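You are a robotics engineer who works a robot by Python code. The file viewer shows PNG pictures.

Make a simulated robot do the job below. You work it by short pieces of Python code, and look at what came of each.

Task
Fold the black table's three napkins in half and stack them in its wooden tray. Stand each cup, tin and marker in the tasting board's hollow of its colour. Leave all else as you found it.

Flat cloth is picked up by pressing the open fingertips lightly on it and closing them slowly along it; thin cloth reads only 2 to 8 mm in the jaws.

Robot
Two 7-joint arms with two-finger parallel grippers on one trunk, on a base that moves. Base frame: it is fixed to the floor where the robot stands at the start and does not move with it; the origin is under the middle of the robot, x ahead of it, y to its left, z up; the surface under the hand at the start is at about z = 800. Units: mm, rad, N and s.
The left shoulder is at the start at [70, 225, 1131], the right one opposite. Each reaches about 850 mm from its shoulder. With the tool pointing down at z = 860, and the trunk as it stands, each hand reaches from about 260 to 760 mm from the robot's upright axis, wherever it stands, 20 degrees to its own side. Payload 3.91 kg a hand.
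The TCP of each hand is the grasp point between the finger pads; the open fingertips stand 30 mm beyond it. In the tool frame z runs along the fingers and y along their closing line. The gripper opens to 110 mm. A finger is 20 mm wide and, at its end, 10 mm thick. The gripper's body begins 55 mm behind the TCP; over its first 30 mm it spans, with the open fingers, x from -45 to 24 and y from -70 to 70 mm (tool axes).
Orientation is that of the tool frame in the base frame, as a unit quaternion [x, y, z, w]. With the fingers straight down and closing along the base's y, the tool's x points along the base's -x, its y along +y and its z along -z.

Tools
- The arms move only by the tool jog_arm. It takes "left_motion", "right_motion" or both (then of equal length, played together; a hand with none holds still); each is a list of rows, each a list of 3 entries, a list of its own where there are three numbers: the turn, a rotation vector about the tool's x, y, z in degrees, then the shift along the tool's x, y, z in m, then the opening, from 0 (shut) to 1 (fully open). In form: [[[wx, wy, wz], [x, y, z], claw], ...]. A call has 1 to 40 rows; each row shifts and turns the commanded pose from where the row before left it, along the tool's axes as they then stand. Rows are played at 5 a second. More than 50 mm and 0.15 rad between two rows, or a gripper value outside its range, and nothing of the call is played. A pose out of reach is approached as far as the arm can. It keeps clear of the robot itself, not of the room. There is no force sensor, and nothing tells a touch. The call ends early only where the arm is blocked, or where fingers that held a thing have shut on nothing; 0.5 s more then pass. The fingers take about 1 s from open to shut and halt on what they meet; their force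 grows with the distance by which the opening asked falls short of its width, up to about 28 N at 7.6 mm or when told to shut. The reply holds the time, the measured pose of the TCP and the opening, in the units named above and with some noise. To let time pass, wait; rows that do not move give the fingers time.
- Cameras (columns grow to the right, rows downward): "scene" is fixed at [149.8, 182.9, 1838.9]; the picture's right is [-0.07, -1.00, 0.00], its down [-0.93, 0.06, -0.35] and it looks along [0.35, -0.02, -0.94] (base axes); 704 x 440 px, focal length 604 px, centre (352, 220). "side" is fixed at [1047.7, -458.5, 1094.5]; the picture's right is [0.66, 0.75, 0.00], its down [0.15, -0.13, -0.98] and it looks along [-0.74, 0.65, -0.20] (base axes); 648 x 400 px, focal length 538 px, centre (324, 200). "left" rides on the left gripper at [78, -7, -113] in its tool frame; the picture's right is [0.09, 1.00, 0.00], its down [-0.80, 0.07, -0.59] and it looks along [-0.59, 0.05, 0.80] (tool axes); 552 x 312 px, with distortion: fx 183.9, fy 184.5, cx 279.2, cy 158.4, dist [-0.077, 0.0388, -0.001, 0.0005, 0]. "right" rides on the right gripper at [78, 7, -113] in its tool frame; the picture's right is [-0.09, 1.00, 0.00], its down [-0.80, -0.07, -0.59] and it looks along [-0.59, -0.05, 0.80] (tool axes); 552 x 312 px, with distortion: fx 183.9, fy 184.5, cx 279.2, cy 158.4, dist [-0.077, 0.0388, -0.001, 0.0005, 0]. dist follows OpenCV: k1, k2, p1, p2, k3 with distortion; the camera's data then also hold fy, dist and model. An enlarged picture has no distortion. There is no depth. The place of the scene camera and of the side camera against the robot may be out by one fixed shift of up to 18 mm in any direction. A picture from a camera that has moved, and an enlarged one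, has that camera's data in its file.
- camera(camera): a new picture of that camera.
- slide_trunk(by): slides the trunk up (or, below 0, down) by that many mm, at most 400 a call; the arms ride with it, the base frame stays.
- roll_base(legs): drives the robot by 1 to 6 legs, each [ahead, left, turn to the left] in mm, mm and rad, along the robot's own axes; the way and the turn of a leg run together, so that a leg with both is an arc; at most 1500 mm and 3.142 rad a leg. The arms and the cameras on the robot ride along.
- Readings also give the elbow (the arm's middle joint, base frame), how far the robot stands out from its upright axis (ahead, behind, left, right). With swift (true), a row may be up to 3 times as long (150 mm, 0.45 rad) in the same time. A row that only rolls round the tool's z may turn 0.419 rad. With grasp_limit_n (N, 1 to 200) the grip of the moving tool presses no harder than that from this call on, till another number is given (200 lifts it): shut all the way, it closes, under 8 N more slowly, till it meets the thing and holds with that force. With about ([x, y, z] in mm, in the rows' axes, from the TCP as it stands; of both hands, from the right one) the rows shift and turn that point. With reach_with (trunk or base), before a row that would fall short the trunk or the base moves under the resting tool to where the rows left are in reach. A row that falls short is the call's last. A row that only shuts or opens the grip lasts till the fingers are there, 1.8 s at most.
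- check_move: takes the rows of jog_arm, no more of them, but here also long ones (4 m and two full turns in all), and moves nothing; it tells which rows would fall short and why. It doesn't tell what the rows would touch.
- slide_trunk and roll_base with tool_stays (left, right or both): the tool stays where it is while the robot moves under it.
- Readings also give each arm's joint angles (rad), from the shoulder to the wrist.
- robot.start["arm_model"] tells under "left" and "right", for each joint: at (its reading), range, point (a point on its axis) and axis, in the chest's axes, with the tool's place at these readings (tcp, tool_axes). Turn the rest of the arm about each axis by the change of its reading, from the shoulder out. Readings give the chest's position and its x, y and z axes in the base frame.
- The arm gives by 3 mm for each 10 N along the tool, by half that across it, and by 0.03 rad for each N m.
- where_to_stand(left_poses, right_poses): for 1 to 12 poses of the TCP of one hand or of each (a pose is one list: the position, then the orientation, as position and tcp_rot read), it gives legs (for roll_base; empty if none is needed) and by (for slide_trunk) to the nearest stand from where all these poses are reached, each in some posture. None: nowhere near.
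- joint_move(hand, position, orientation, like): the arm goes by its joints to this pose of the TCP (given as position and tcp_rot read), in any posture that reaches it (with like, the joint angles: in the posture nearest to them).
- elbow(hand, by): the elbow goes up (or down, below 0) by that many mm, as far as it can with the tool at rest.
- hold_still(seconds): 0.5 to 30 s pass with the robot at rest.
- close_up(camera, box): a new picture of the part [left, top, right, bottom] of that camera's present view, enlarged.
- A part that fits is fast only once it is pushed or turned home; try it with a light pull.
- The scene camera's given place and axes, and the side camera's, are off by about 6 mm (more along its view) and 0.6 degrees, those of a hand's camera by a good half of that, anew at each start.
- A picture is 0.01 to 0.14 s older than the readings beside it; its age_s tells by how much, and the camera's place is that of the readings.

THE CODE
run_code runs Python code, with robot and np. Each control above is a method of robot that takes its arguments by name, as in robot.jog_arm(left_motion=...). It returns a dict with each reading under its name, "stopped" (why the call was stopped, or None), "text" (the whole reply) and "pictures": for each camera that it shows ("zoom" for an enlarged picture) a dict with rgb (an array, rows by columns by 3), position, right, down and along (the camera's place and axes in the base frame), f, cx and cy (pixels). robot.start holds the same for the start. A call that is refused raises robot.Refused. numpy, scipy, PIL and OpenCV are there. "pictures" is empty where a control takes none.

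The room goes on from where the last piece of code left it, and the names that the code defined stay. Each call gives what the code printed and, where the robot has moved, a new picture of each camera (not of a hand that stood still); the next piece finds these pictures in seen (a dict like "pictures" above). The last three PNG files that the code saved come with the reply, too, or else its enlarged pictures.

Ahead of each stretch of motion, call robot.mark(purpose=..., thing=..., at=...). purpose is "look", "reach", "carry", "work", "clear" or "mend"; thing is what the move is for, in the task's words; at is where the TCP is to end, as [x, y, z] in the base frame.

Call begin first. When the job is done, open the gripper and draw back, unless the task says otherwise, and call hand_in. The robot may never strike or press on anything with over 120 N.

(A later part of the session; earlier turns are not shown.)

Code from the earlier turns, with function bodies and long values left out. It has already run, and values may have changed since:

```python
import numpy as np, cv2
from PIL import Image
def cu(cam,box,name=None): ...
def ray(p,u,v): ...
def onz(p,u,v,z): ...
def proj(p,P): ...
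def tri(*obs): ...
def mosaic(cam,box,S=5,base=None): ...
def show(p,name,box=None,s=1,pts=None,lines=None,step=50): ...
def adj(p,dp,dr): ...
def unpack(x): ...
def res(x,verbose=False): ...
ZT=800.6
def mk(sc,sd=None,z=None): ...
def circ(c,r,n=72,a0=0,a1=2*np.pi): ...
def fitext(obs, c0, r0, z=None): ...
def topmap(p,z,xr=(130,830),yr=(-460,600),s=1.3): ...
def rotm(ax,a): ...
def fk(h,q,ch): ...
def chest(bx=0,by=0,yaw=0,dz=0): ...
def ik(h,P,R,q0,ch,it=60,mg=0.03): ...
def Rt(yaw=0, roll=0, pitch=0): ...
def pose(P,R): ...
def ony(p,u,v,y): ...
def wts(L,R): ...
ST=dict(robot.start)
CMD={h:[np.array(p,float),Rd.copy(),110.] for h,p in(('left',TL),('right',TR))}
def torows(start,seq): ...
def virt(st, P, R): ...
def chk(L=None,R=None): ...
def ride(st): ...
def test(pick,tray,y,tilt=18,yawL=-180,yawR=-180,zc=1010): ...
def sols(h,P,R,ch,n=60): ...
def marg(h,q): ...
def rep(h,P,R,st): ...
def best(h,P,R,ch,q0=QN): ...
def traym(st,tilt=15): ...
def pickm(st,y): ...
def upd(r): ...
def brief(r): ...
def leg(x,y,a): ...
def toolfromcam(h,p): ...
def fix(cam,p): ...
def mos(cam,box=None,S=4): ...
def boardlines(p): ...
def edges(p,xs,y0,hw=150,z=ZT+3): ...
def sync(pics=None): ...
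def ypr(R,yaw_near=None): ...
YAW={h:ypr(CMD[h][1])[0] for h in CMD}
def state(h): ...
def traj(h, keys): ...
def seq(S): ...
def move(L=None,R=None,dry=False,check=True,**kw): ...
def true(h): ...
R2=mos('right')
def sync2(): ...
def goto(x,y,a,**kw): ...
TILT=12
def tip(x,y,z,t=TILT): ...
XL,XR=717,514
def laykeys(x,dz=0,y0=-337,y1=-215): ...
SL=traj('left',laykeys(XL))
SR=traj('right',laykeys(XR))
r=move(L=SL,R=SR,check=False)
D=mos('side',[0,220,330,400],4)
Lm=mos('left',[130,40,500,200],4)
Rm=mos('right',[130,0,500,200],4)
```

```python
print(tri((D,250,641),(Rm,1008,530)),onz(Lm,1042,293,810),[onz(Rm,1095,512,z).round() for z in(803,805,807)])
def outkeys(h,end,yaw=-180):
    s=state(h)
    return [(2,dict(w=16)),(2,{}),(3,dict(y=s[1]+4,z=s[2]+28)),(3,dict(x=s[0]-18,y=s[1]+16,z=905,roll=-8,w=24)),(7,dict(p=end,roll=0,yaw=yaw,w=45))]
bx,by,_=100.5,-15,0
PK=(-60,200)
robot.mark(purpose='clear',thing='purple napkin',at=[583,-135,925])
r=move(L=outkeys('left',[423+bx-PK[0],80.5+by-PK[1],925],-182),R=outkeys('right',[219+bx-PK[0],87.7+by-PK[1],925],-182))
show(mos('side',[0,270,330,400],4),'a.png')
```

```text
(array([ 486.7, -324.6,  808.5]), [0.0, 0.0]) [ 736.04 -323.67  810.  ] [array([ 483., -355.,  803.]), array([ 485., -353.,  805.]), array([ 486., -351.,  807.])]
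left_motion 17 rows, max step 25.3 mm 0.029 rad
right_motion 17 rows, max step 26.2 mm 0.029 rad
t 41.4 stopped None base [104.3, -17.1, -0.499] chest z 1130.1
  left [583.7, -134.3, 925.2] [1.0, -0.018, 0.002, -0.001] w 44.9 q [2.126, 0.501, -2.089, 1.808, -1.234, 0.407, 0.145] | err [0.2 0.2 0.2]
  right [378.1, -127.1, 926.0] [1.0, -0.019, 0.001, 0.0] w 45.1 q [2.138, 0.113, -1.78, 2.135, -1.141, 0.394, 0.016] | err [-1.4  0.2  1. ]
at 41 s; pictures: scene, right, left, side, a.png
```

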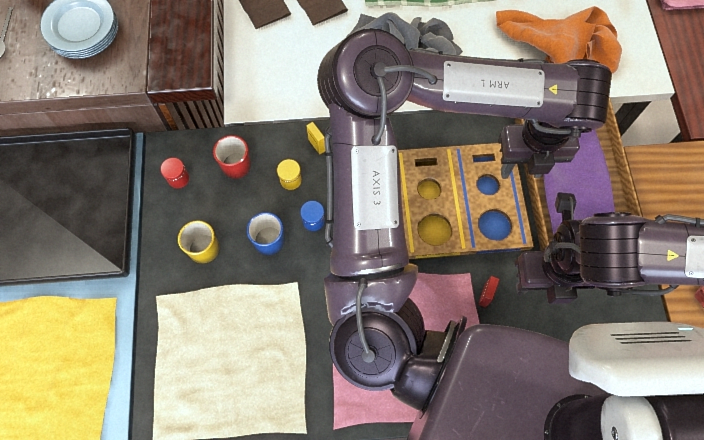

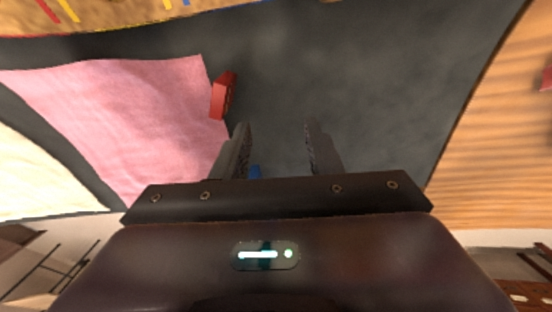

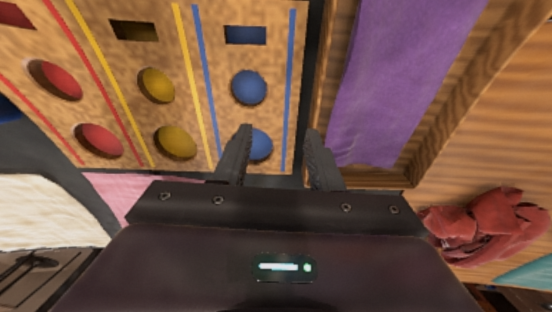

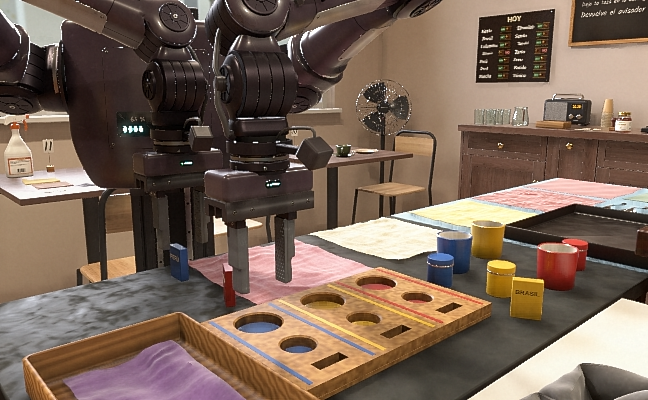

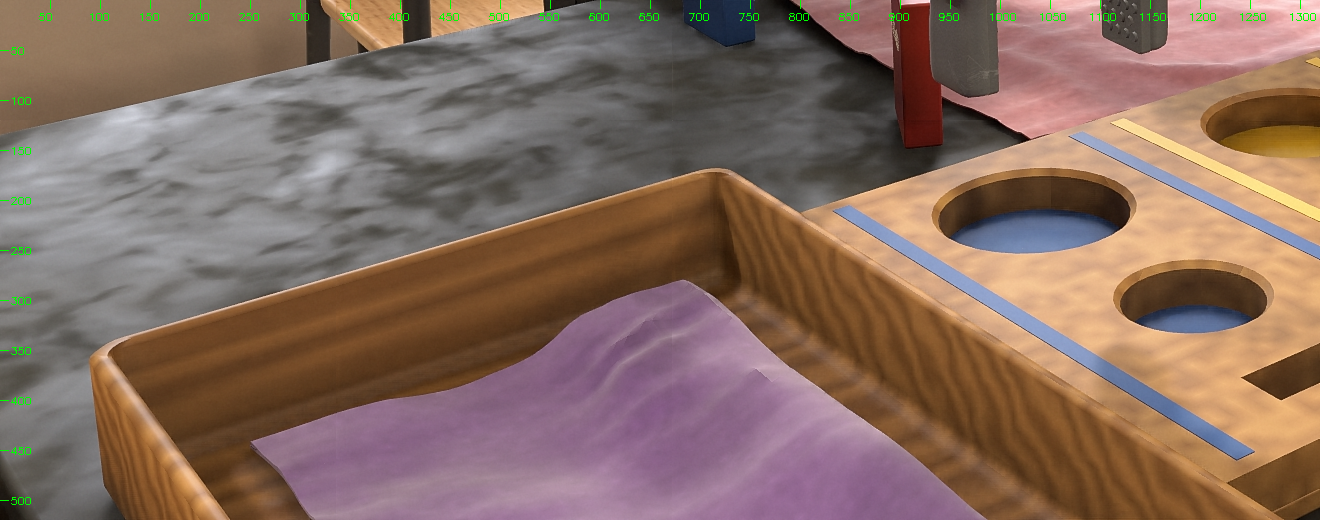

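```python
Lm=mos('left',[280,0,552,200],4); show(Lm,'a.png')
robot.mark(purpose='reach',thing='pink napkin',at=[423,80,830])
ST['robot x, y, heading']=[100.5,-15,-.502]
r=goto(-60,200,-.502)
print(state('left'),state('right'))
S3=mos('scene')
Image.fromarray(topmap(S3,810,xr=(440,800),yr=(-400,-130),s=2.5)).save('b.png')
Image.fromarray(topmap(S3,ZT+3,xr=(150,500),yr=(-100,260),s=2)).save('c.png')
```

```text
t 43.9 stopped None base [-60.9, 200.4, -0.499] chest z 1130.1
  left [423.4, 83.1, 925.5] [1.0, -0.017, 0.002, -0.001] w 44.9 q [2.126, 0.501, -2.091, 1.805, -1.234, 0.408, 0.143] | err [ 1.05 -0.02 -0.04]
  right [217.3, 89.4, 925.9] [1.0, -0.017, 0.0, 0.0] w 45.1 q [2.138, 0.113, -1.782, 2.135, -1.141, 0.394, 0.012] | err [-0.86  0.09  0.5 ]
[ 422.35   83.12  925.54 -181.86   -0.01    0.12   45.  ] [ 218.16   89.31  925.4  -182.     -0.1    -0.01   45.  ]
at 44 s; pictures: scene, right, left, side, a.png, b.png, c.png
```

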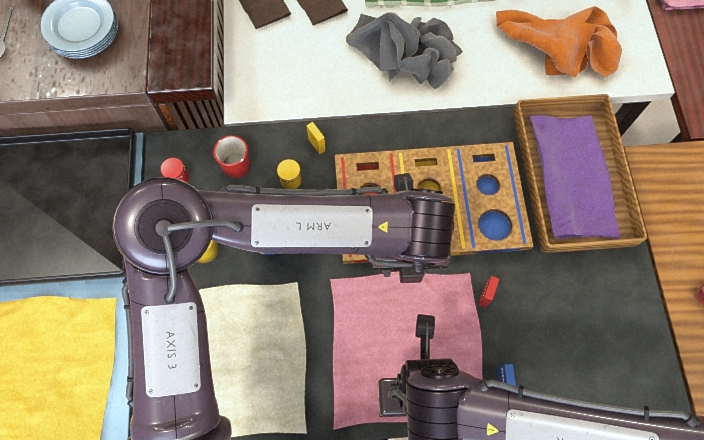

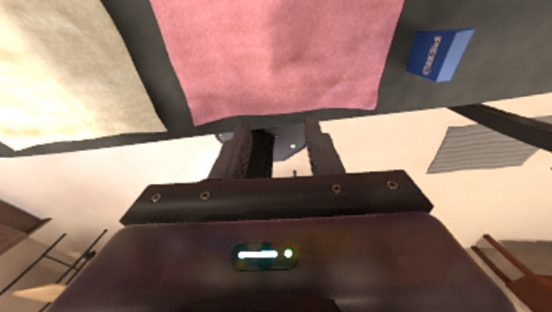

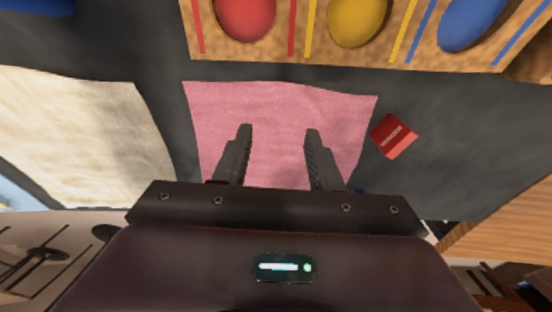

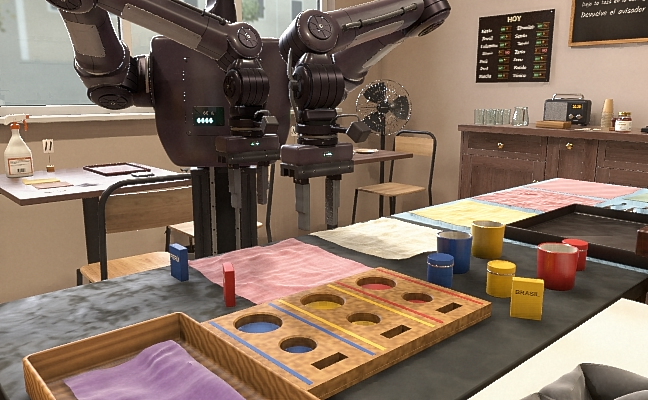

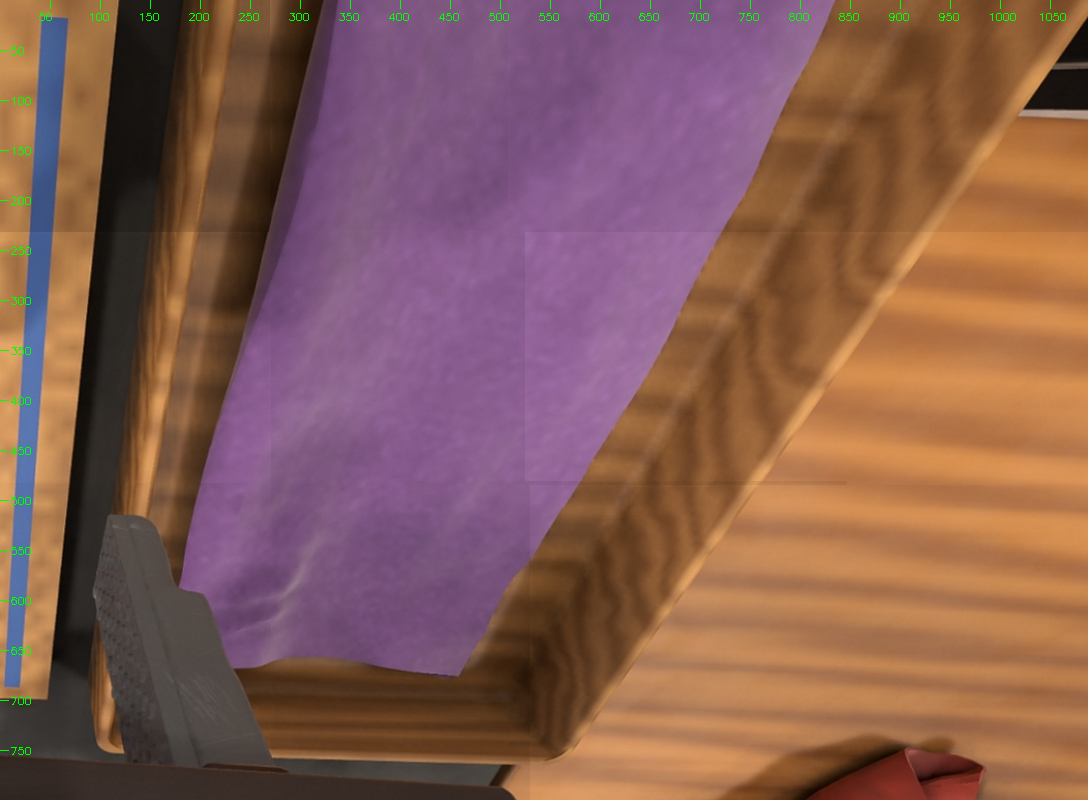

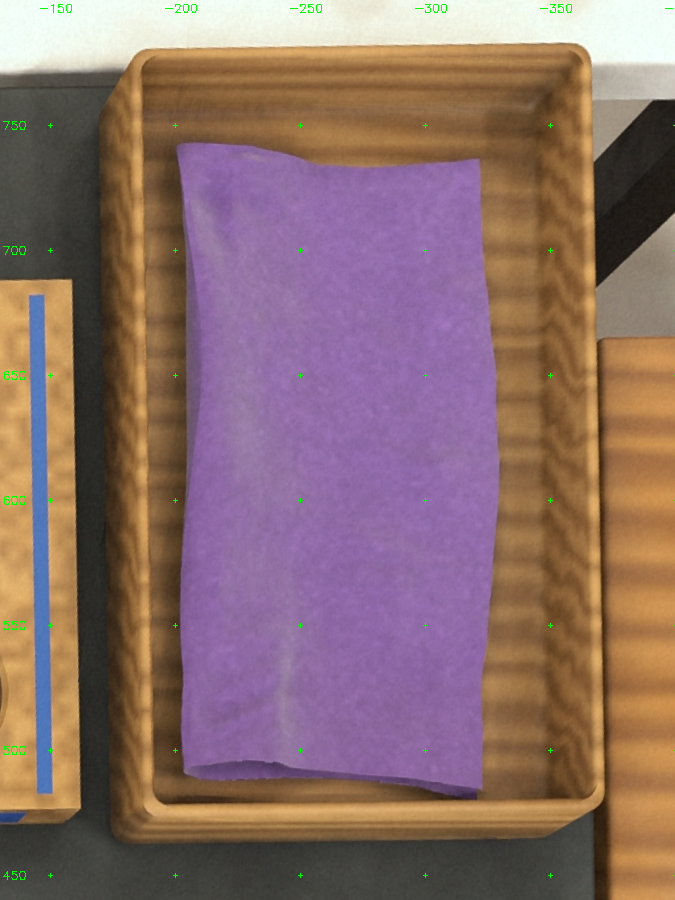

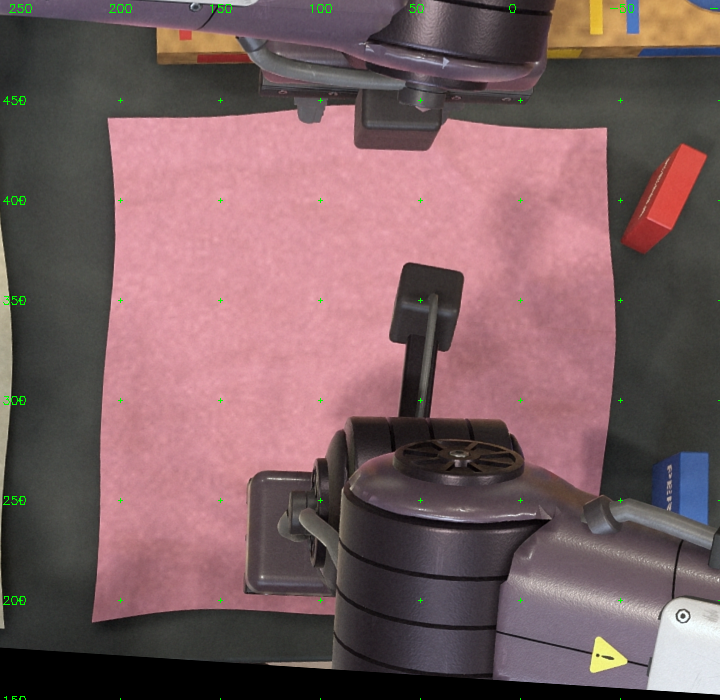

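```python
print(edges(S3,[410,423,430],84))
def pinch(PL,PR,yaw,n=6):
    k=lambda P:[(n,dict(p=[P[0],P[1],843],yaw=yaw,roll=0,pitch=0,w=45)),(4,dict(z=829.4)),(1,{}),(11,dict(w=0)),(2,{})]
    return move(L=k(PL),R=k(PR))
robot.mark(purpose='reach',thing='pink napkin',at=[423,80,830])
r=pinch([423,80.5],[219,87.5],-182)
print(true('left'),true('right'))
Image.fromarray(topmap(mos('scene'),ZT+3,xr=(150,500),yr=(-100,260),s=2)).save('c.png')
```

```text
[[410.   -43.5  203.5   80.   247.  ]
 [423.   -43.   204.5   80.75 247.5 ]
 [430.    82.5  205.5  144.   123.  ]]
left_motion 24 rows, max step 19.2 mm 0.001 rad
right_motion 24 rows, max step 19.1 mm 0.000 rad
t 51.0 stopped None base [-61.0, 200.4, -0.499] chest z 1130.3
  left [424.2, 80.5, 831.3] [1.0, -0.017, 0.001, 0.0] w 2.0 q [1.93, 0.464, -2.162, 1.754, -1.098, 0.236, 0.145] | err [1.2 0.  1.9]
  right [218.4, 88.5, 831.3] [1.0, -0.017, 0.001, -0.002] w 1.8 q [1.946, 0.023, -1.974, 2.077, -1.049, 0.143, -0.019] | err [-0.6  1.   1.9]
(array([423.25,  80.35, 831.31]), array([177.99,  -0.1 ,   0.07])) (array([219.42,  88.26, 830.63]), array([178.02,   0.13,   0.07]))
at 51 s; pictures: scene, right, left, side, c.png
```

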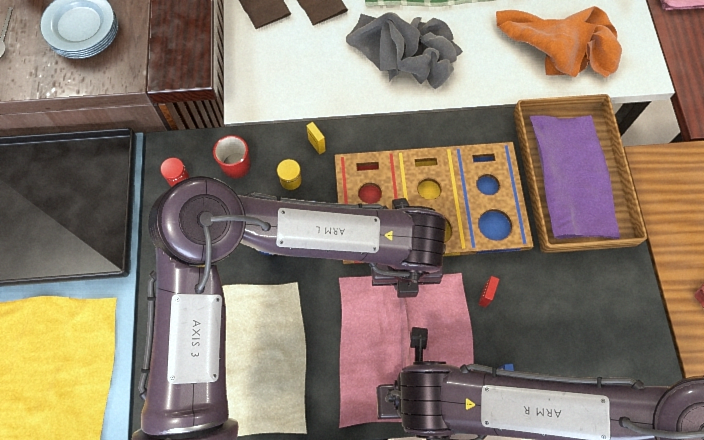

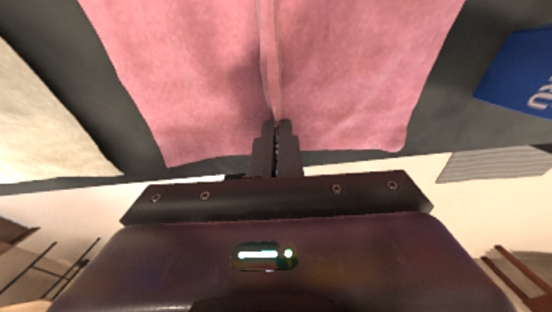

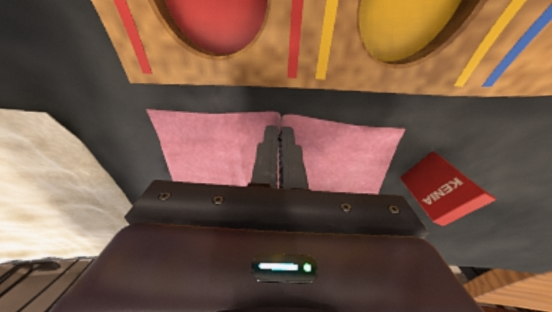

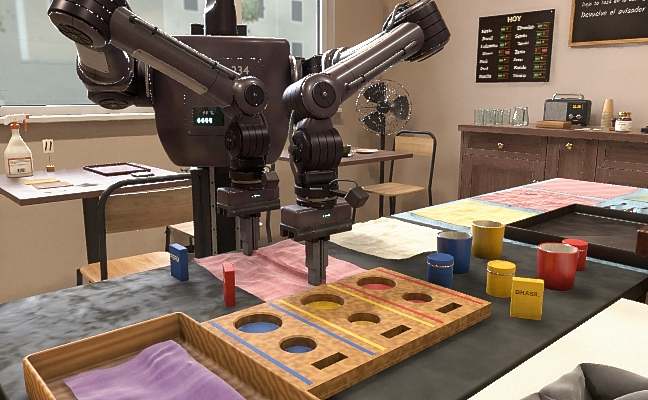

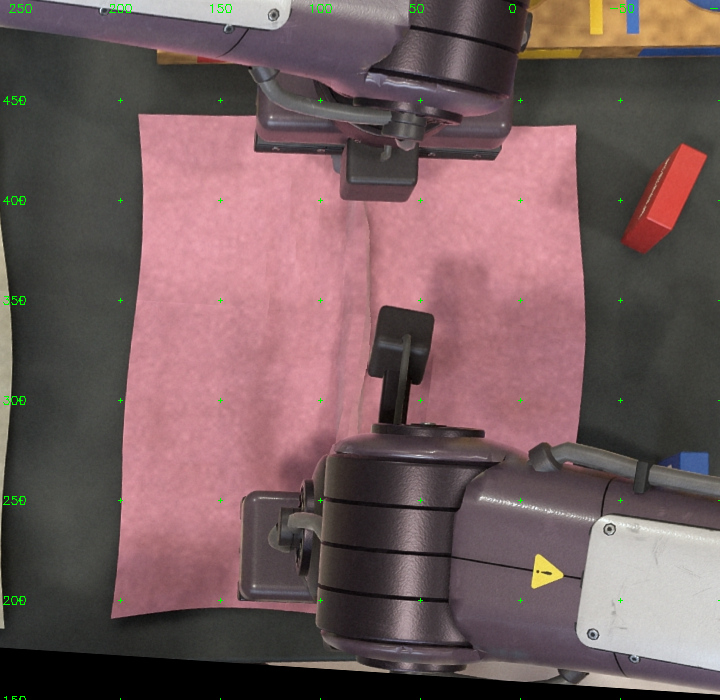

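```python
robot.mark(purpose='work',thing='pink napkin',at=[423,80,1022])
k=[(3,dict(z=845)),(8,dict(z=955)),(5,dict(z=1022))]
r=move(L=k,R=k)
print(true('left'),true('right'))
D=mos('side',[150,90,400,300],4); show(D,'a.png')
show(mos('left',[180,40,380,160],4),'b.png')
```

```text
left_motion 16 rows, max step 17.7 mm 0.000 rad
right_motion 16 rows, max step 17.7 mm 0.000 rad
t 54.7 stopped None base [-61.0, 200.4, -0.499] chest z 1130.7
  left [424.0, 80.2, 1022.1] [1.0, -0.017, 0.0, 0.0] w 2.0 q [2.386, 0.438, -2.149, 1.752, -1.265, 0.675, 0.096] | err [ 1.  -0.3  0.1]
  right [217.9, 87.4, 1022.9] [1.0, -0.017, 0.002, -0.002] w 1.8 q [2.361, 0.195, -1.669, 2.094, -1.182, 0.686, -0.035] | err [-1.1 -0.1  0.9]
(array([ 422.61,   80.25, 1022.18]), array([177.98,  -0.16,  -0.05])) (array([ 218.54,   87.06, 1022.14]), array([178.05,   0.11,   0.13]))
at 55 s; pictures: scene, right, left, side, a.png, b.png
```

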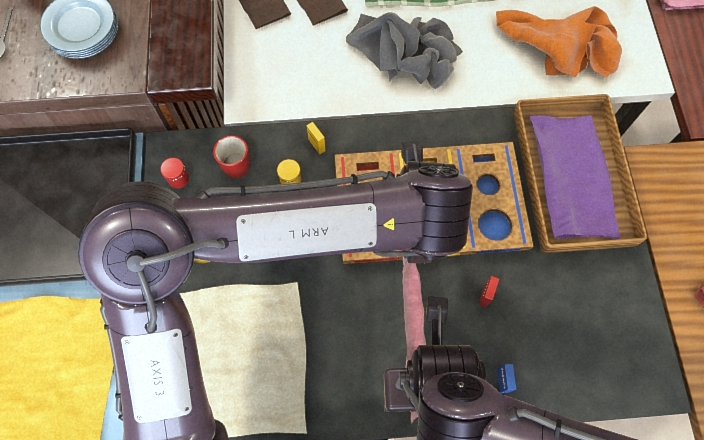

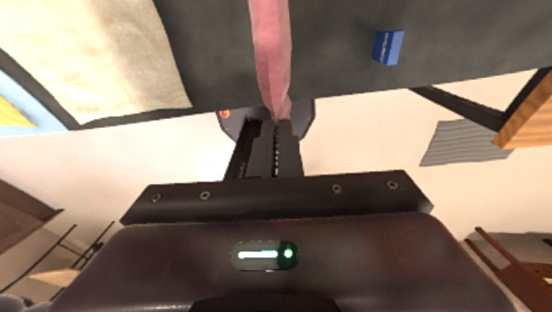

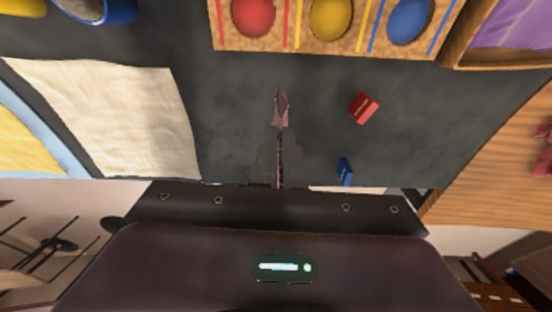

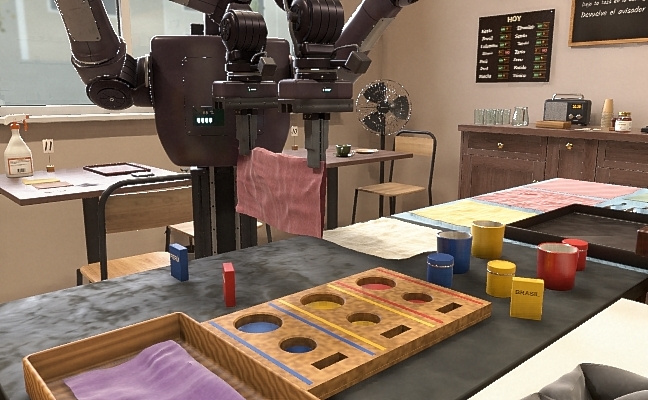

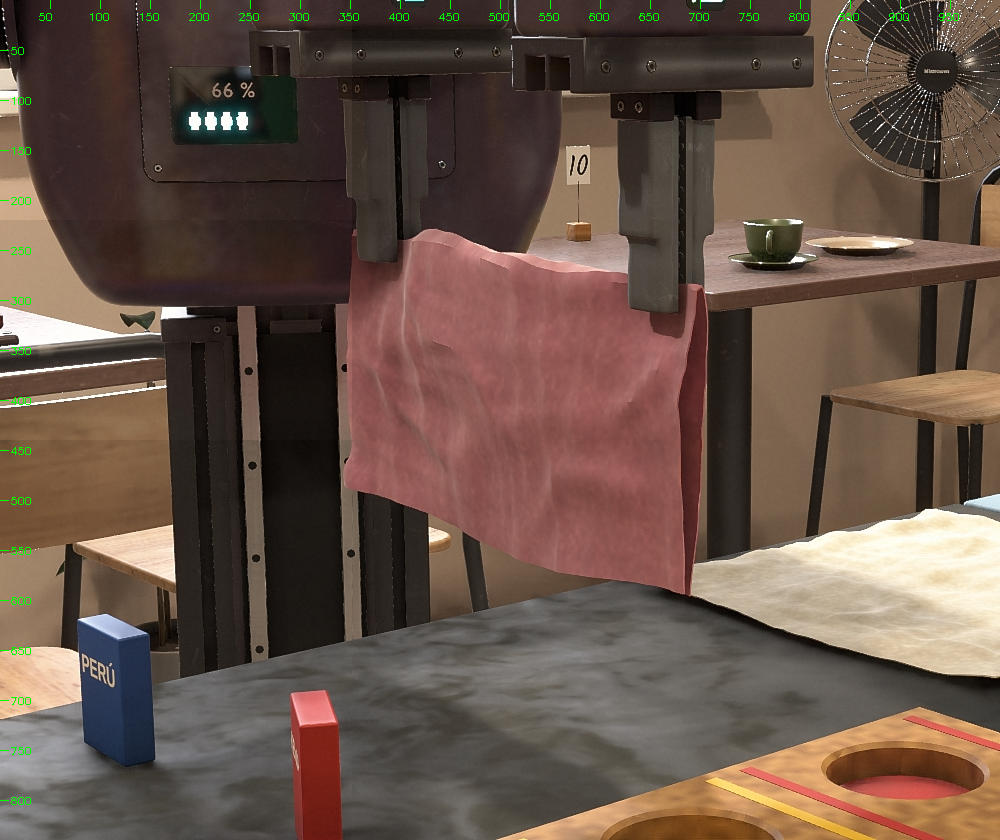

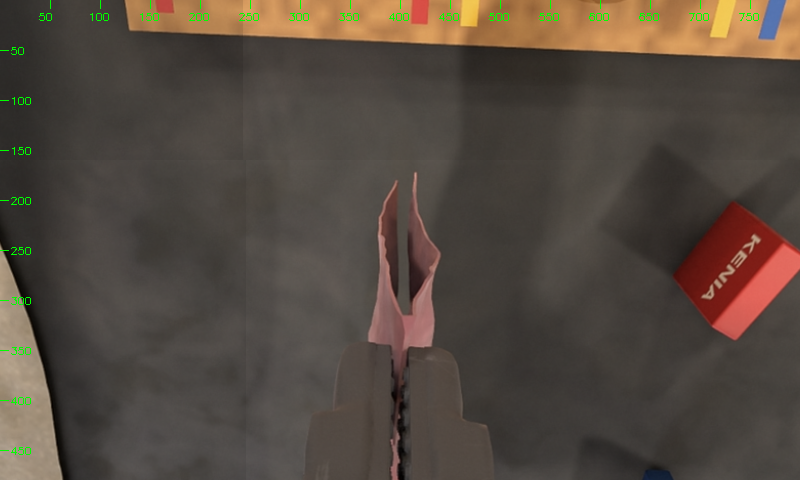

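```python
print(ony(D,688,595,78),ony(D,348,485,85))
Dp=mos('side',[0,270,330,400],4); u,v=proj(S3,[493,-205,810])[0]; print('purple fold corner',tri((Dp,685,280),(S3,u,v)))
robot.mark(purpose='carry',thing='pink napkin',at=[717,-209,849])
r=goto(100,-15,-.499)
print(state('left'),state('right'))
def laykeys(x,dz=0,zend=814,y0=-337,y1=-215,zc=1005):
    return [(6,dict(p=[x-30,-290,zc],roll=-6,yaw=-180)),(4,tip(x,y0+2,960)),(4,tip(x,y0,932+dz)),(3,tip(x,y0+13,919+dz)),(3,tip(x,y0+36,903+dz)),(4,tip(x,y1-47,866+dz)),(4,tip(x,y1-13,zend+15)),(4,tip(x,y1,zend))]
SL=traj('left',laykeys(718,4,820,-334)); SR=traj('right',laykeys(514,4,820,-334))
print(np.c_[SL[:,:5],SR[:,:3]].round(1)[:14]); print(np.linalg.norm(SL[:,:3]-SR[:,:3],axis=1).round(1))
move(L=SL,R=SR,dry=True)
```

```text
[439.12  78.   880.1 ] [178.66  85.   879.23]
purple fold corner (array([ 490.6, -203. ,  816.8]), [0.6, 0.6])
t 57.3 stopped None base [101.8, -12.8, -0.498] chest z 1130.7
  left [584.6, -137.9, 1021.9] [1.0, -0.018, 0.0, -0.001] w 2.0 q [2.389, 0.442, -2.145, 1.761, -1.267, 0.674, 0.101] | err [ 3.7  -4.7  -1.88]
  right [378.5, -130.7, 1022.6] [1.0, -0.017, 0.001, -0.003] w 1.8 q [2.361, 0.197, -1.663, 2.1, -1.183, 0.686, -0.028] | err [-0.19 -2.12  0.09]
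[ 580.9  -133.2  1023.78 -182.07   -0.32    0.1     0.  ] [ 378.69 -128.58 1022.51 -182.01    0.1     0.15    0.  ]
[[ 587.4 -143.  1022.9 -181.9   -0.6  385.1 -138.7 1021.7]
 [ 604.1 -168.1 1020.5 -181.5   -1.3  401.4 -164.7 1019.5]
 [ 626.7 -201.9 1017.  -181.    -2.3  423.7 -199.5 1016.3]
 [ 651.1 -237.9 1013.  -180.5   -3.5  447.6 -236.6 1012.5]
 [ 672.9 -269.4 1008.8 -180.2   -4.8  469.1 -269.  1008.6]
 [ 688.  -290.  1005.  -180.    -6.   484.  -290.  1005. ]
 [ 698.5 -302.7 1001.5 -180.    -7.6  494.4 -302.7 1001.5]
 [ 708.1 -313.9  997.8 -180.    -9.6  504.1 -313.9  997.9]
 [ 715.2 -322.1  993.8 -180.   -11.3  511.2 -322.1  993.8]
 [ 718.  -325.8  989.3 -180.   -12.   514.  -325.8  989.3]
 [ 718.  -326.6  983.9 -180.   -12.   514.  -326.6  983.9]
 [ 718.  -327.2  977.5 -180.   -12.   514.  -327.2  977.5]
 [ 718.  -327.6  971.  -180.   -12.   514.  -327.6  971. ]
 [ 718.  -327.8  965.3 -180.   -12.   514.  -327.8  965.3]]
[202.4 202.7 203.1 203.5 203.8 204.  204.  204.  204.  204.  204.  204.  204.  204.  204.  204.  204.  204.  204.  204.  204.  204.  204.  204.  204.  204.
 204.  204.  204.  204.  204.  204. ]
left_motion 32 rows, max step 43.6 mm 0.035 rad
right_motion 32 rows, max step 44.3 mm 0.035 rad
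CHECK every row is in reach
at 59 s; pictures: scene, right, left, side, 455_zoom.png, 456_zoom.png, 457_zoom.png
```

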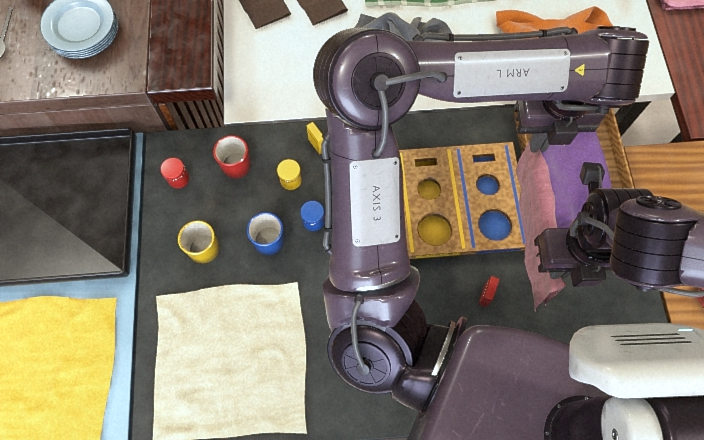

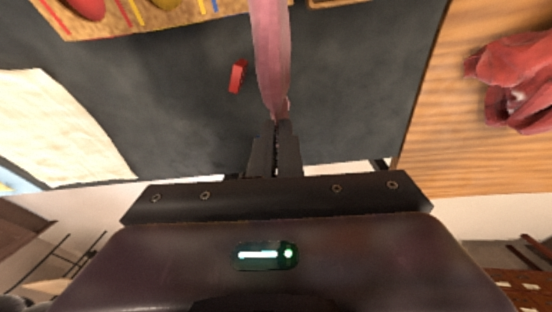

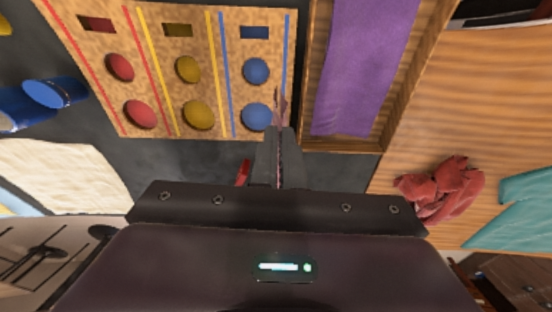

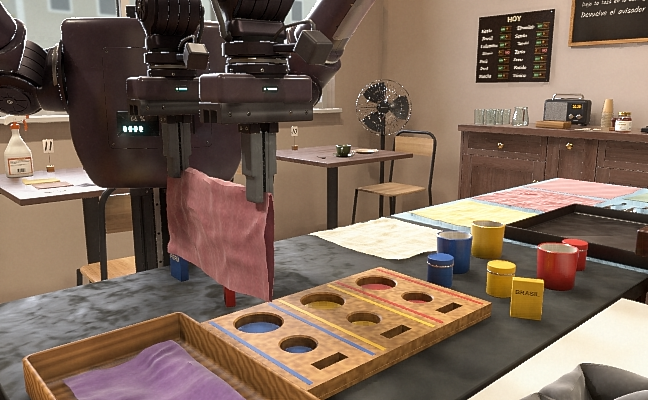

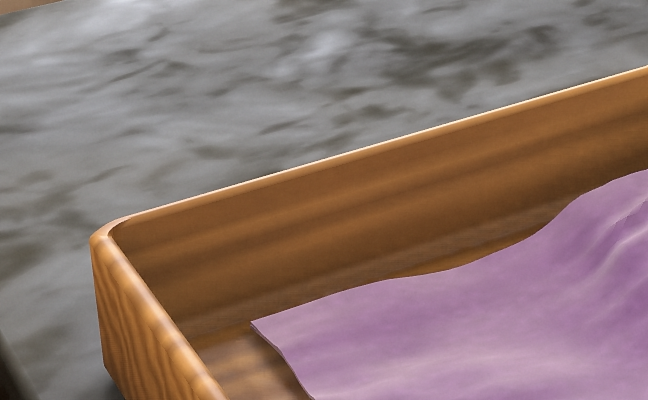

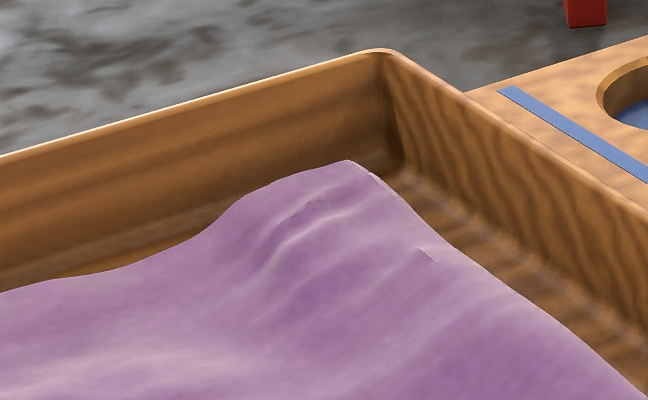

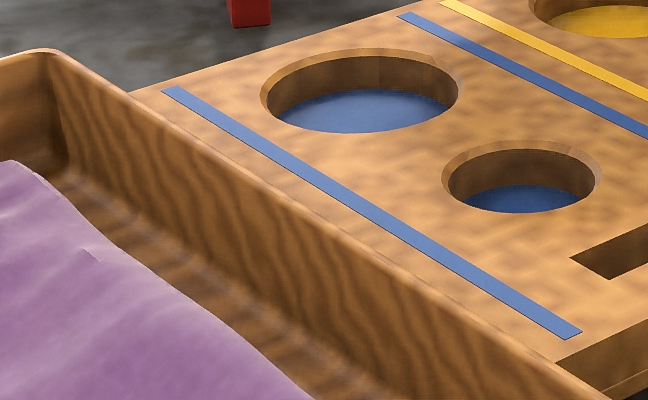

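```python
sync2(); print(state('left'),state('right'))
def laykeys(x,dz=0,zend=814,y0=-337,y1=-215,zc=1005):
    return [(7,dict(p=[x-30,-290,zc],roll=-6,yaw=-180)),(4,tip(x,y0+2,960)),(4,tip(x,y0,932+dz)),(3,tip(x,y0+13,919+dz)),(3,tip(x,y0+36,903+dz)),(4,tip(x,y1-47,866+dz)),(4,tip(x,y1-13,zend+15)),(4,tip(x,y1,zend))]
r=move(L=laykeys(722.5,3,819,-334),R=laykeys(518.5,3,819,-334))
print(true('left'),true('right'))
D=mos('side',[0,220,330,400],4); show(D,'a.png')
Lm=mos('left',[130,40,500,200],4);Rm=mos('right',[130,0,500,200],4); show(Lm,'b.png');show(Rm,'c.png')
```

```text
[ 583.11 -136.08 1022.08 -182.07   -0.16   -0.05    0.  ] [ 379.05 -128.86 1022.34 -182.01    0.11    0.13    0.  ]
left_motion 33 rows, max step 36.5 mm 0.035 rad
right_motion 33 rows, max step 37.7 mm 0.035 rad
t 66.5 stopped None base [101.7, -12.7, -0.498] chest z 1131.3
  left [724.5, -207.9, 848.4] [0.995, -0.001, -0.001, 0.103] w 2.0 q [1.829, 0.319, -2.192, 1.136, -0.944, 0.482, -0.14] | err [2.   0.86 0.06]
  right [518.0, -208.2, 848.6] [0.995, -0.001, 0.003, 0.102] w 1.8 q [2.018, -0.143, -2.152, 1.559, -1.129, 0.361, -0.431] | err [-0.5   0.56  0.26]
(array([ 723.53, -207.89,  848.36]), array([179.95, -11.95,  -0.14])) (array([ 519.  , -208.11,  848.06]), array([179.93, -11.81,   0.2 ]))
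at 67 s; pictures: scene, right, left, side, a.png, b.png, c.png
```

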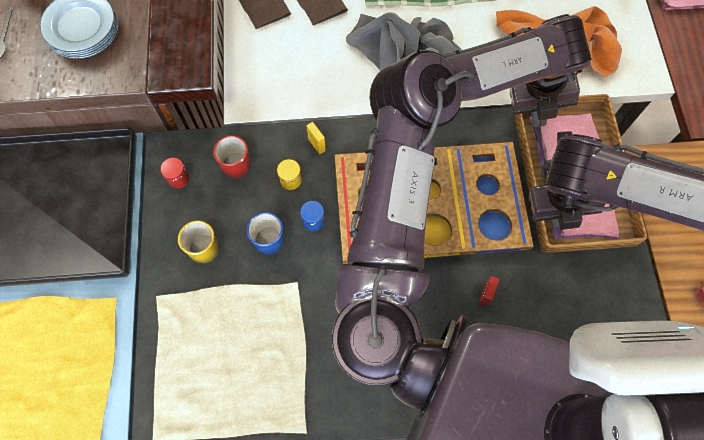

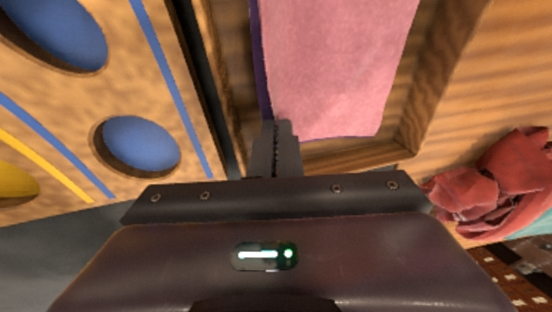

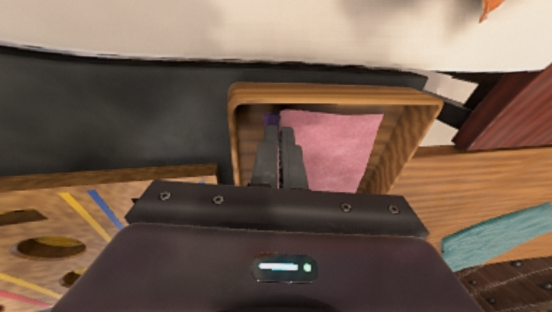

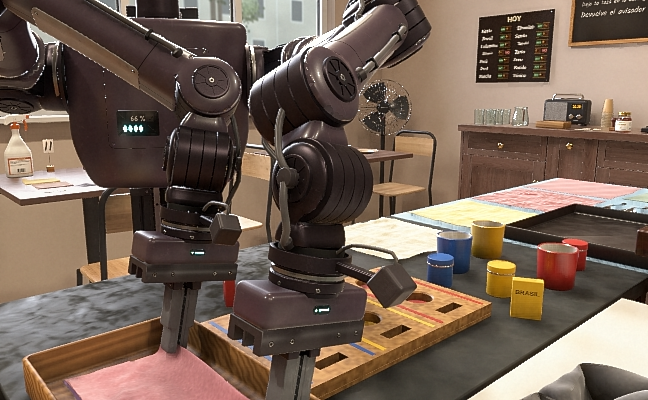

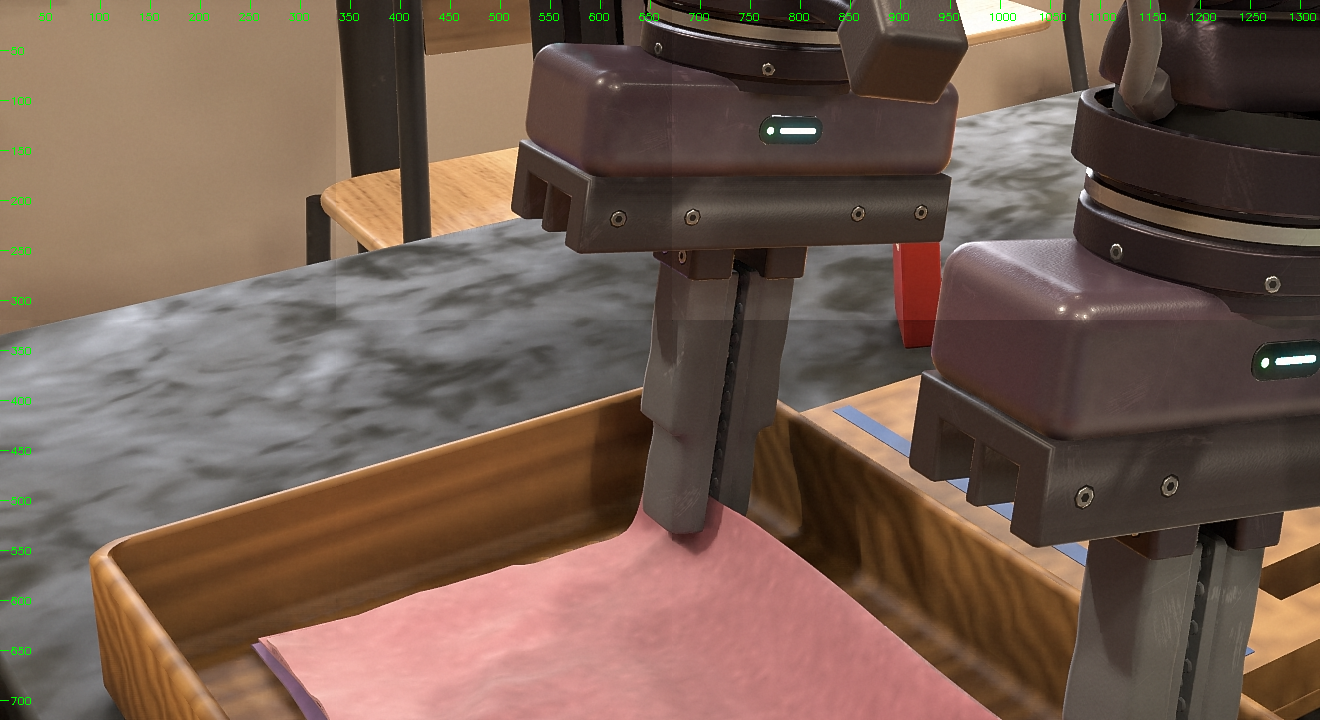

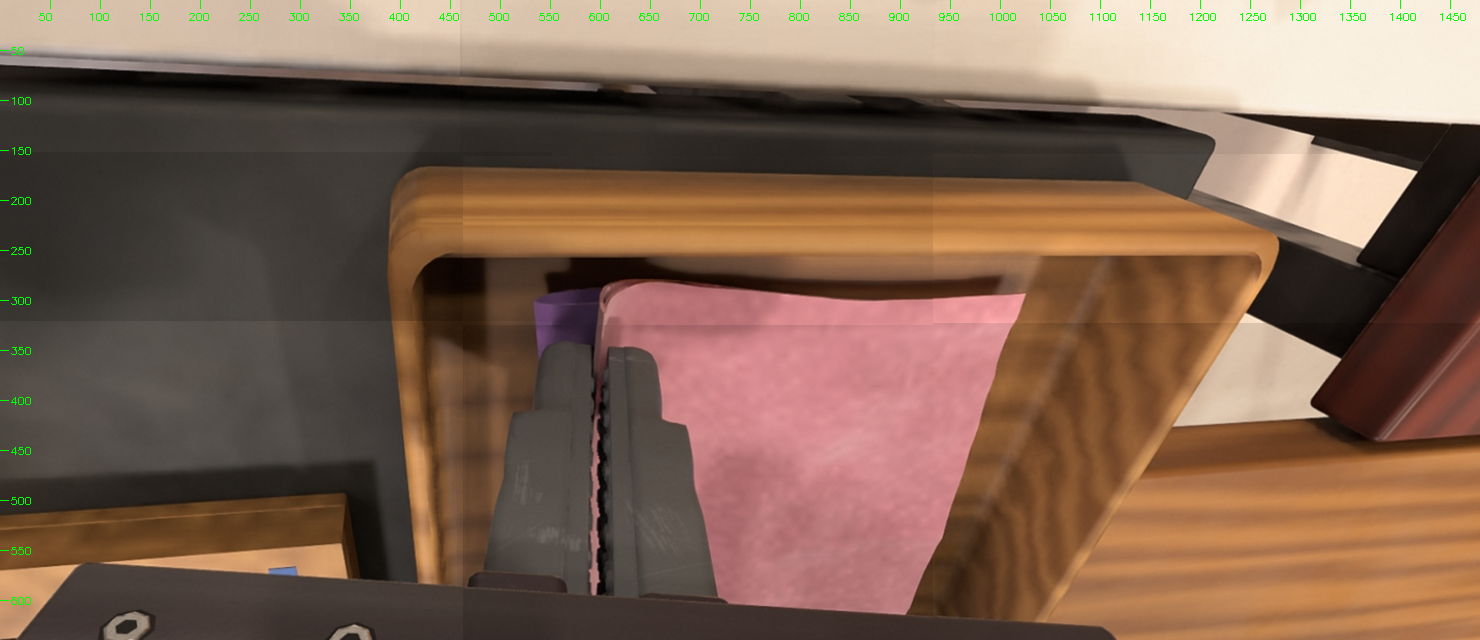

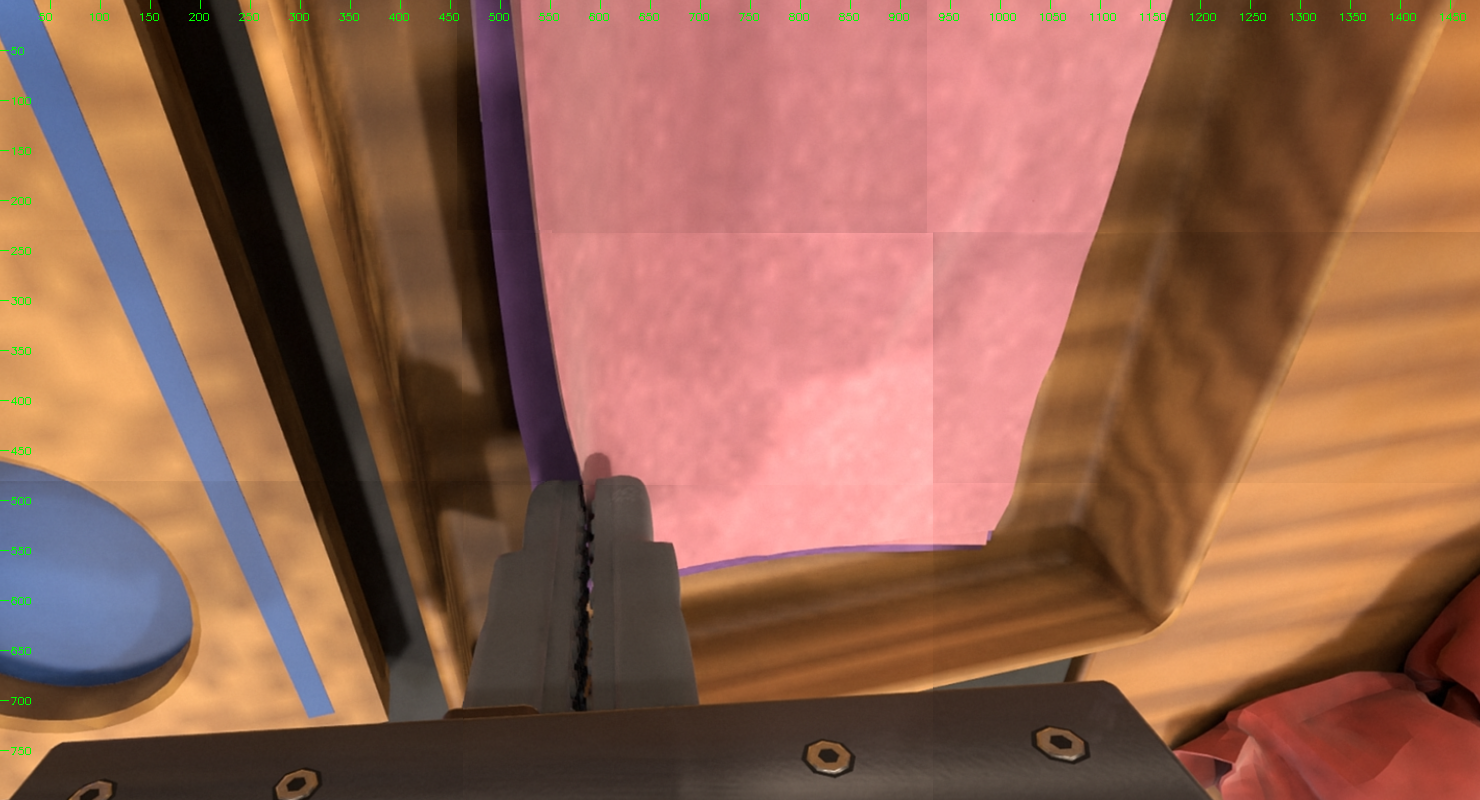

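```python
for z in(150,220,300):
    P=np.array([onz(R2,*p,z) for p in[(1186,520),(1140,597),(1050,655),(995,658),(770,553),(820,600)]])
    Q=(rotm([0,0,1],.504)@(P-[-60,-15,0]).T).T
    print(z,Q[:,:2].round().tolist(),np.linalg.norm(Q[:,:2],axis=1).round())
ST['robot x, y, heading']=[100.,-14.,-.502]
for pk in((-110,440),(-100,400),(-120,470)):
    st=(pk[0],pk[1],-.502,0)
    L=[(*virt(st,[418,387,z],Rt(-179)),40) for z in(925,830,1025)]; R=[(*virt(st,[214,383.7,z],Rt(-179)),40) for z in(925,830,1025)]
    L.insert(0,(CMD['left'][0]+[0,15,80],Rt(-180,-8),20)); R.insert(0,(CMD['right'][0]+[0,15,80],Rt(-180,-8),20))
    print(pk,pickm(st,385),chk(L,R))
```

```text
150 [[29.0, -283.0], [-105.0, -280.0], [-255.0, -202.0], [-294.0, -129.0], [-247.0, 207.0], [-296.0, 130.0]] [285. 300. 326. 322. 322. 324.]
220 [[60.0, -262.0], [-64.0, -259.0], [-201.0, -187.0], [-237.0, -120.0], [-193.0, 189.0], [-239.0, 119.0]] [268. 267. 275. 266. 270. 267.]
300 [[95.0, -237.0], [-16.0, -234.0], [-140.0, -170.0], [-172.0, -109.0], [-133.0, 168.0], [-174.0, 105.0]] [255. 235. 220. 204. 214. 203.]
(-110, 440) [0.35 0.24 0.24 0.33] every row is in reach
(-100, 400) [0.32 0.2  0.15 0.23] every row is in reach
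(-120, 470) [0.36 0.25 0.31 0.38] every row is in reach
at 67 s; pictures: scene, side
```

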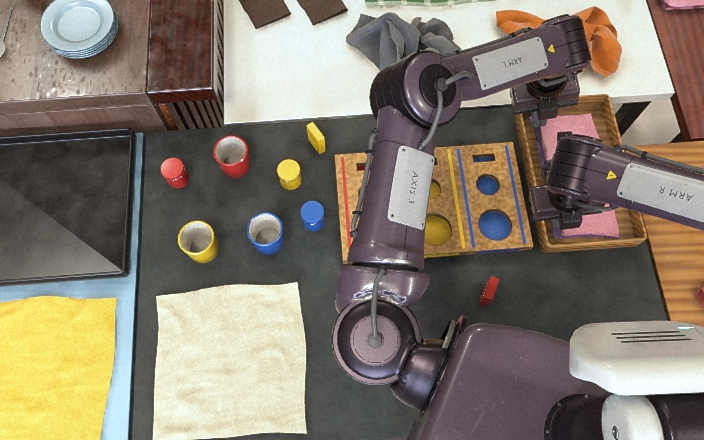

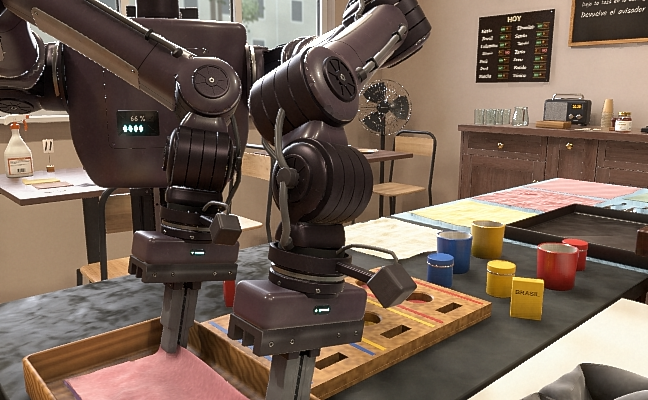

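```python
def settle():
    last=None
    for i in range(8):
        P=np.array([robot.camera(camera=h)['pictures'][h]['position'] for h in CMD])
        if last is not None and np.abs(P-last).max()<.15: break
        last=P
    sync2()
def goto(x,y,a,**kw):
    a0=ST['robot x, y, heading'][2]
    r=upd(robot.roll_base(legs=[leg(x,y,a)],**kw)); settle()
    if not kw:
        for h in YAW: YAW[h]+=np.degrees(r['robot x, y, heading'][2]-a0)
    brief(r); return r
bx,by=100,-14; PK=(-120,460)
robot.mark(purpose='clear',thing='pink napkin',at=[638,-87,925])
r=move(L=outkeys('left',[418+bx-PK[0],387+by-PK[1],925],-179),R=outkeys('right',[214+bx-PK[0],383.7+by-PK[1],925],-179))
show(mos('side',[0,270,330,400],4),'a.png'); show(mos('left',[280,0,552,200],4),'b.png')
```

```text
left_motion 17 rows, max step 24.6 mm 0.029 rad
right_motion 17 rows, max step 24.1 mm 0.029 rad
t 71.1 stopped None base [101.7, -12.7, -0.498] chest z 1131.2
  left [639.5, -86.0, 925.3] [1.0, 0.008, 0.003, 0.002] w 44.9 q [2.155, 0.614, -2.189, 1.738, -1.237, 0.41, -0.007] | err [1.5 1.  0.3]
  right [433.5, -90.0, 925.4] [1.0, 0.008, 0.001, -0.001] w 44.6 q [2.114, -0.061, -1.803, 1.869, -1.148, 0.433, -0.126] | err [-0.5  0.3  0.4]
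at 71 s; pictures: scene, right, left, side, a.png, b.png
```

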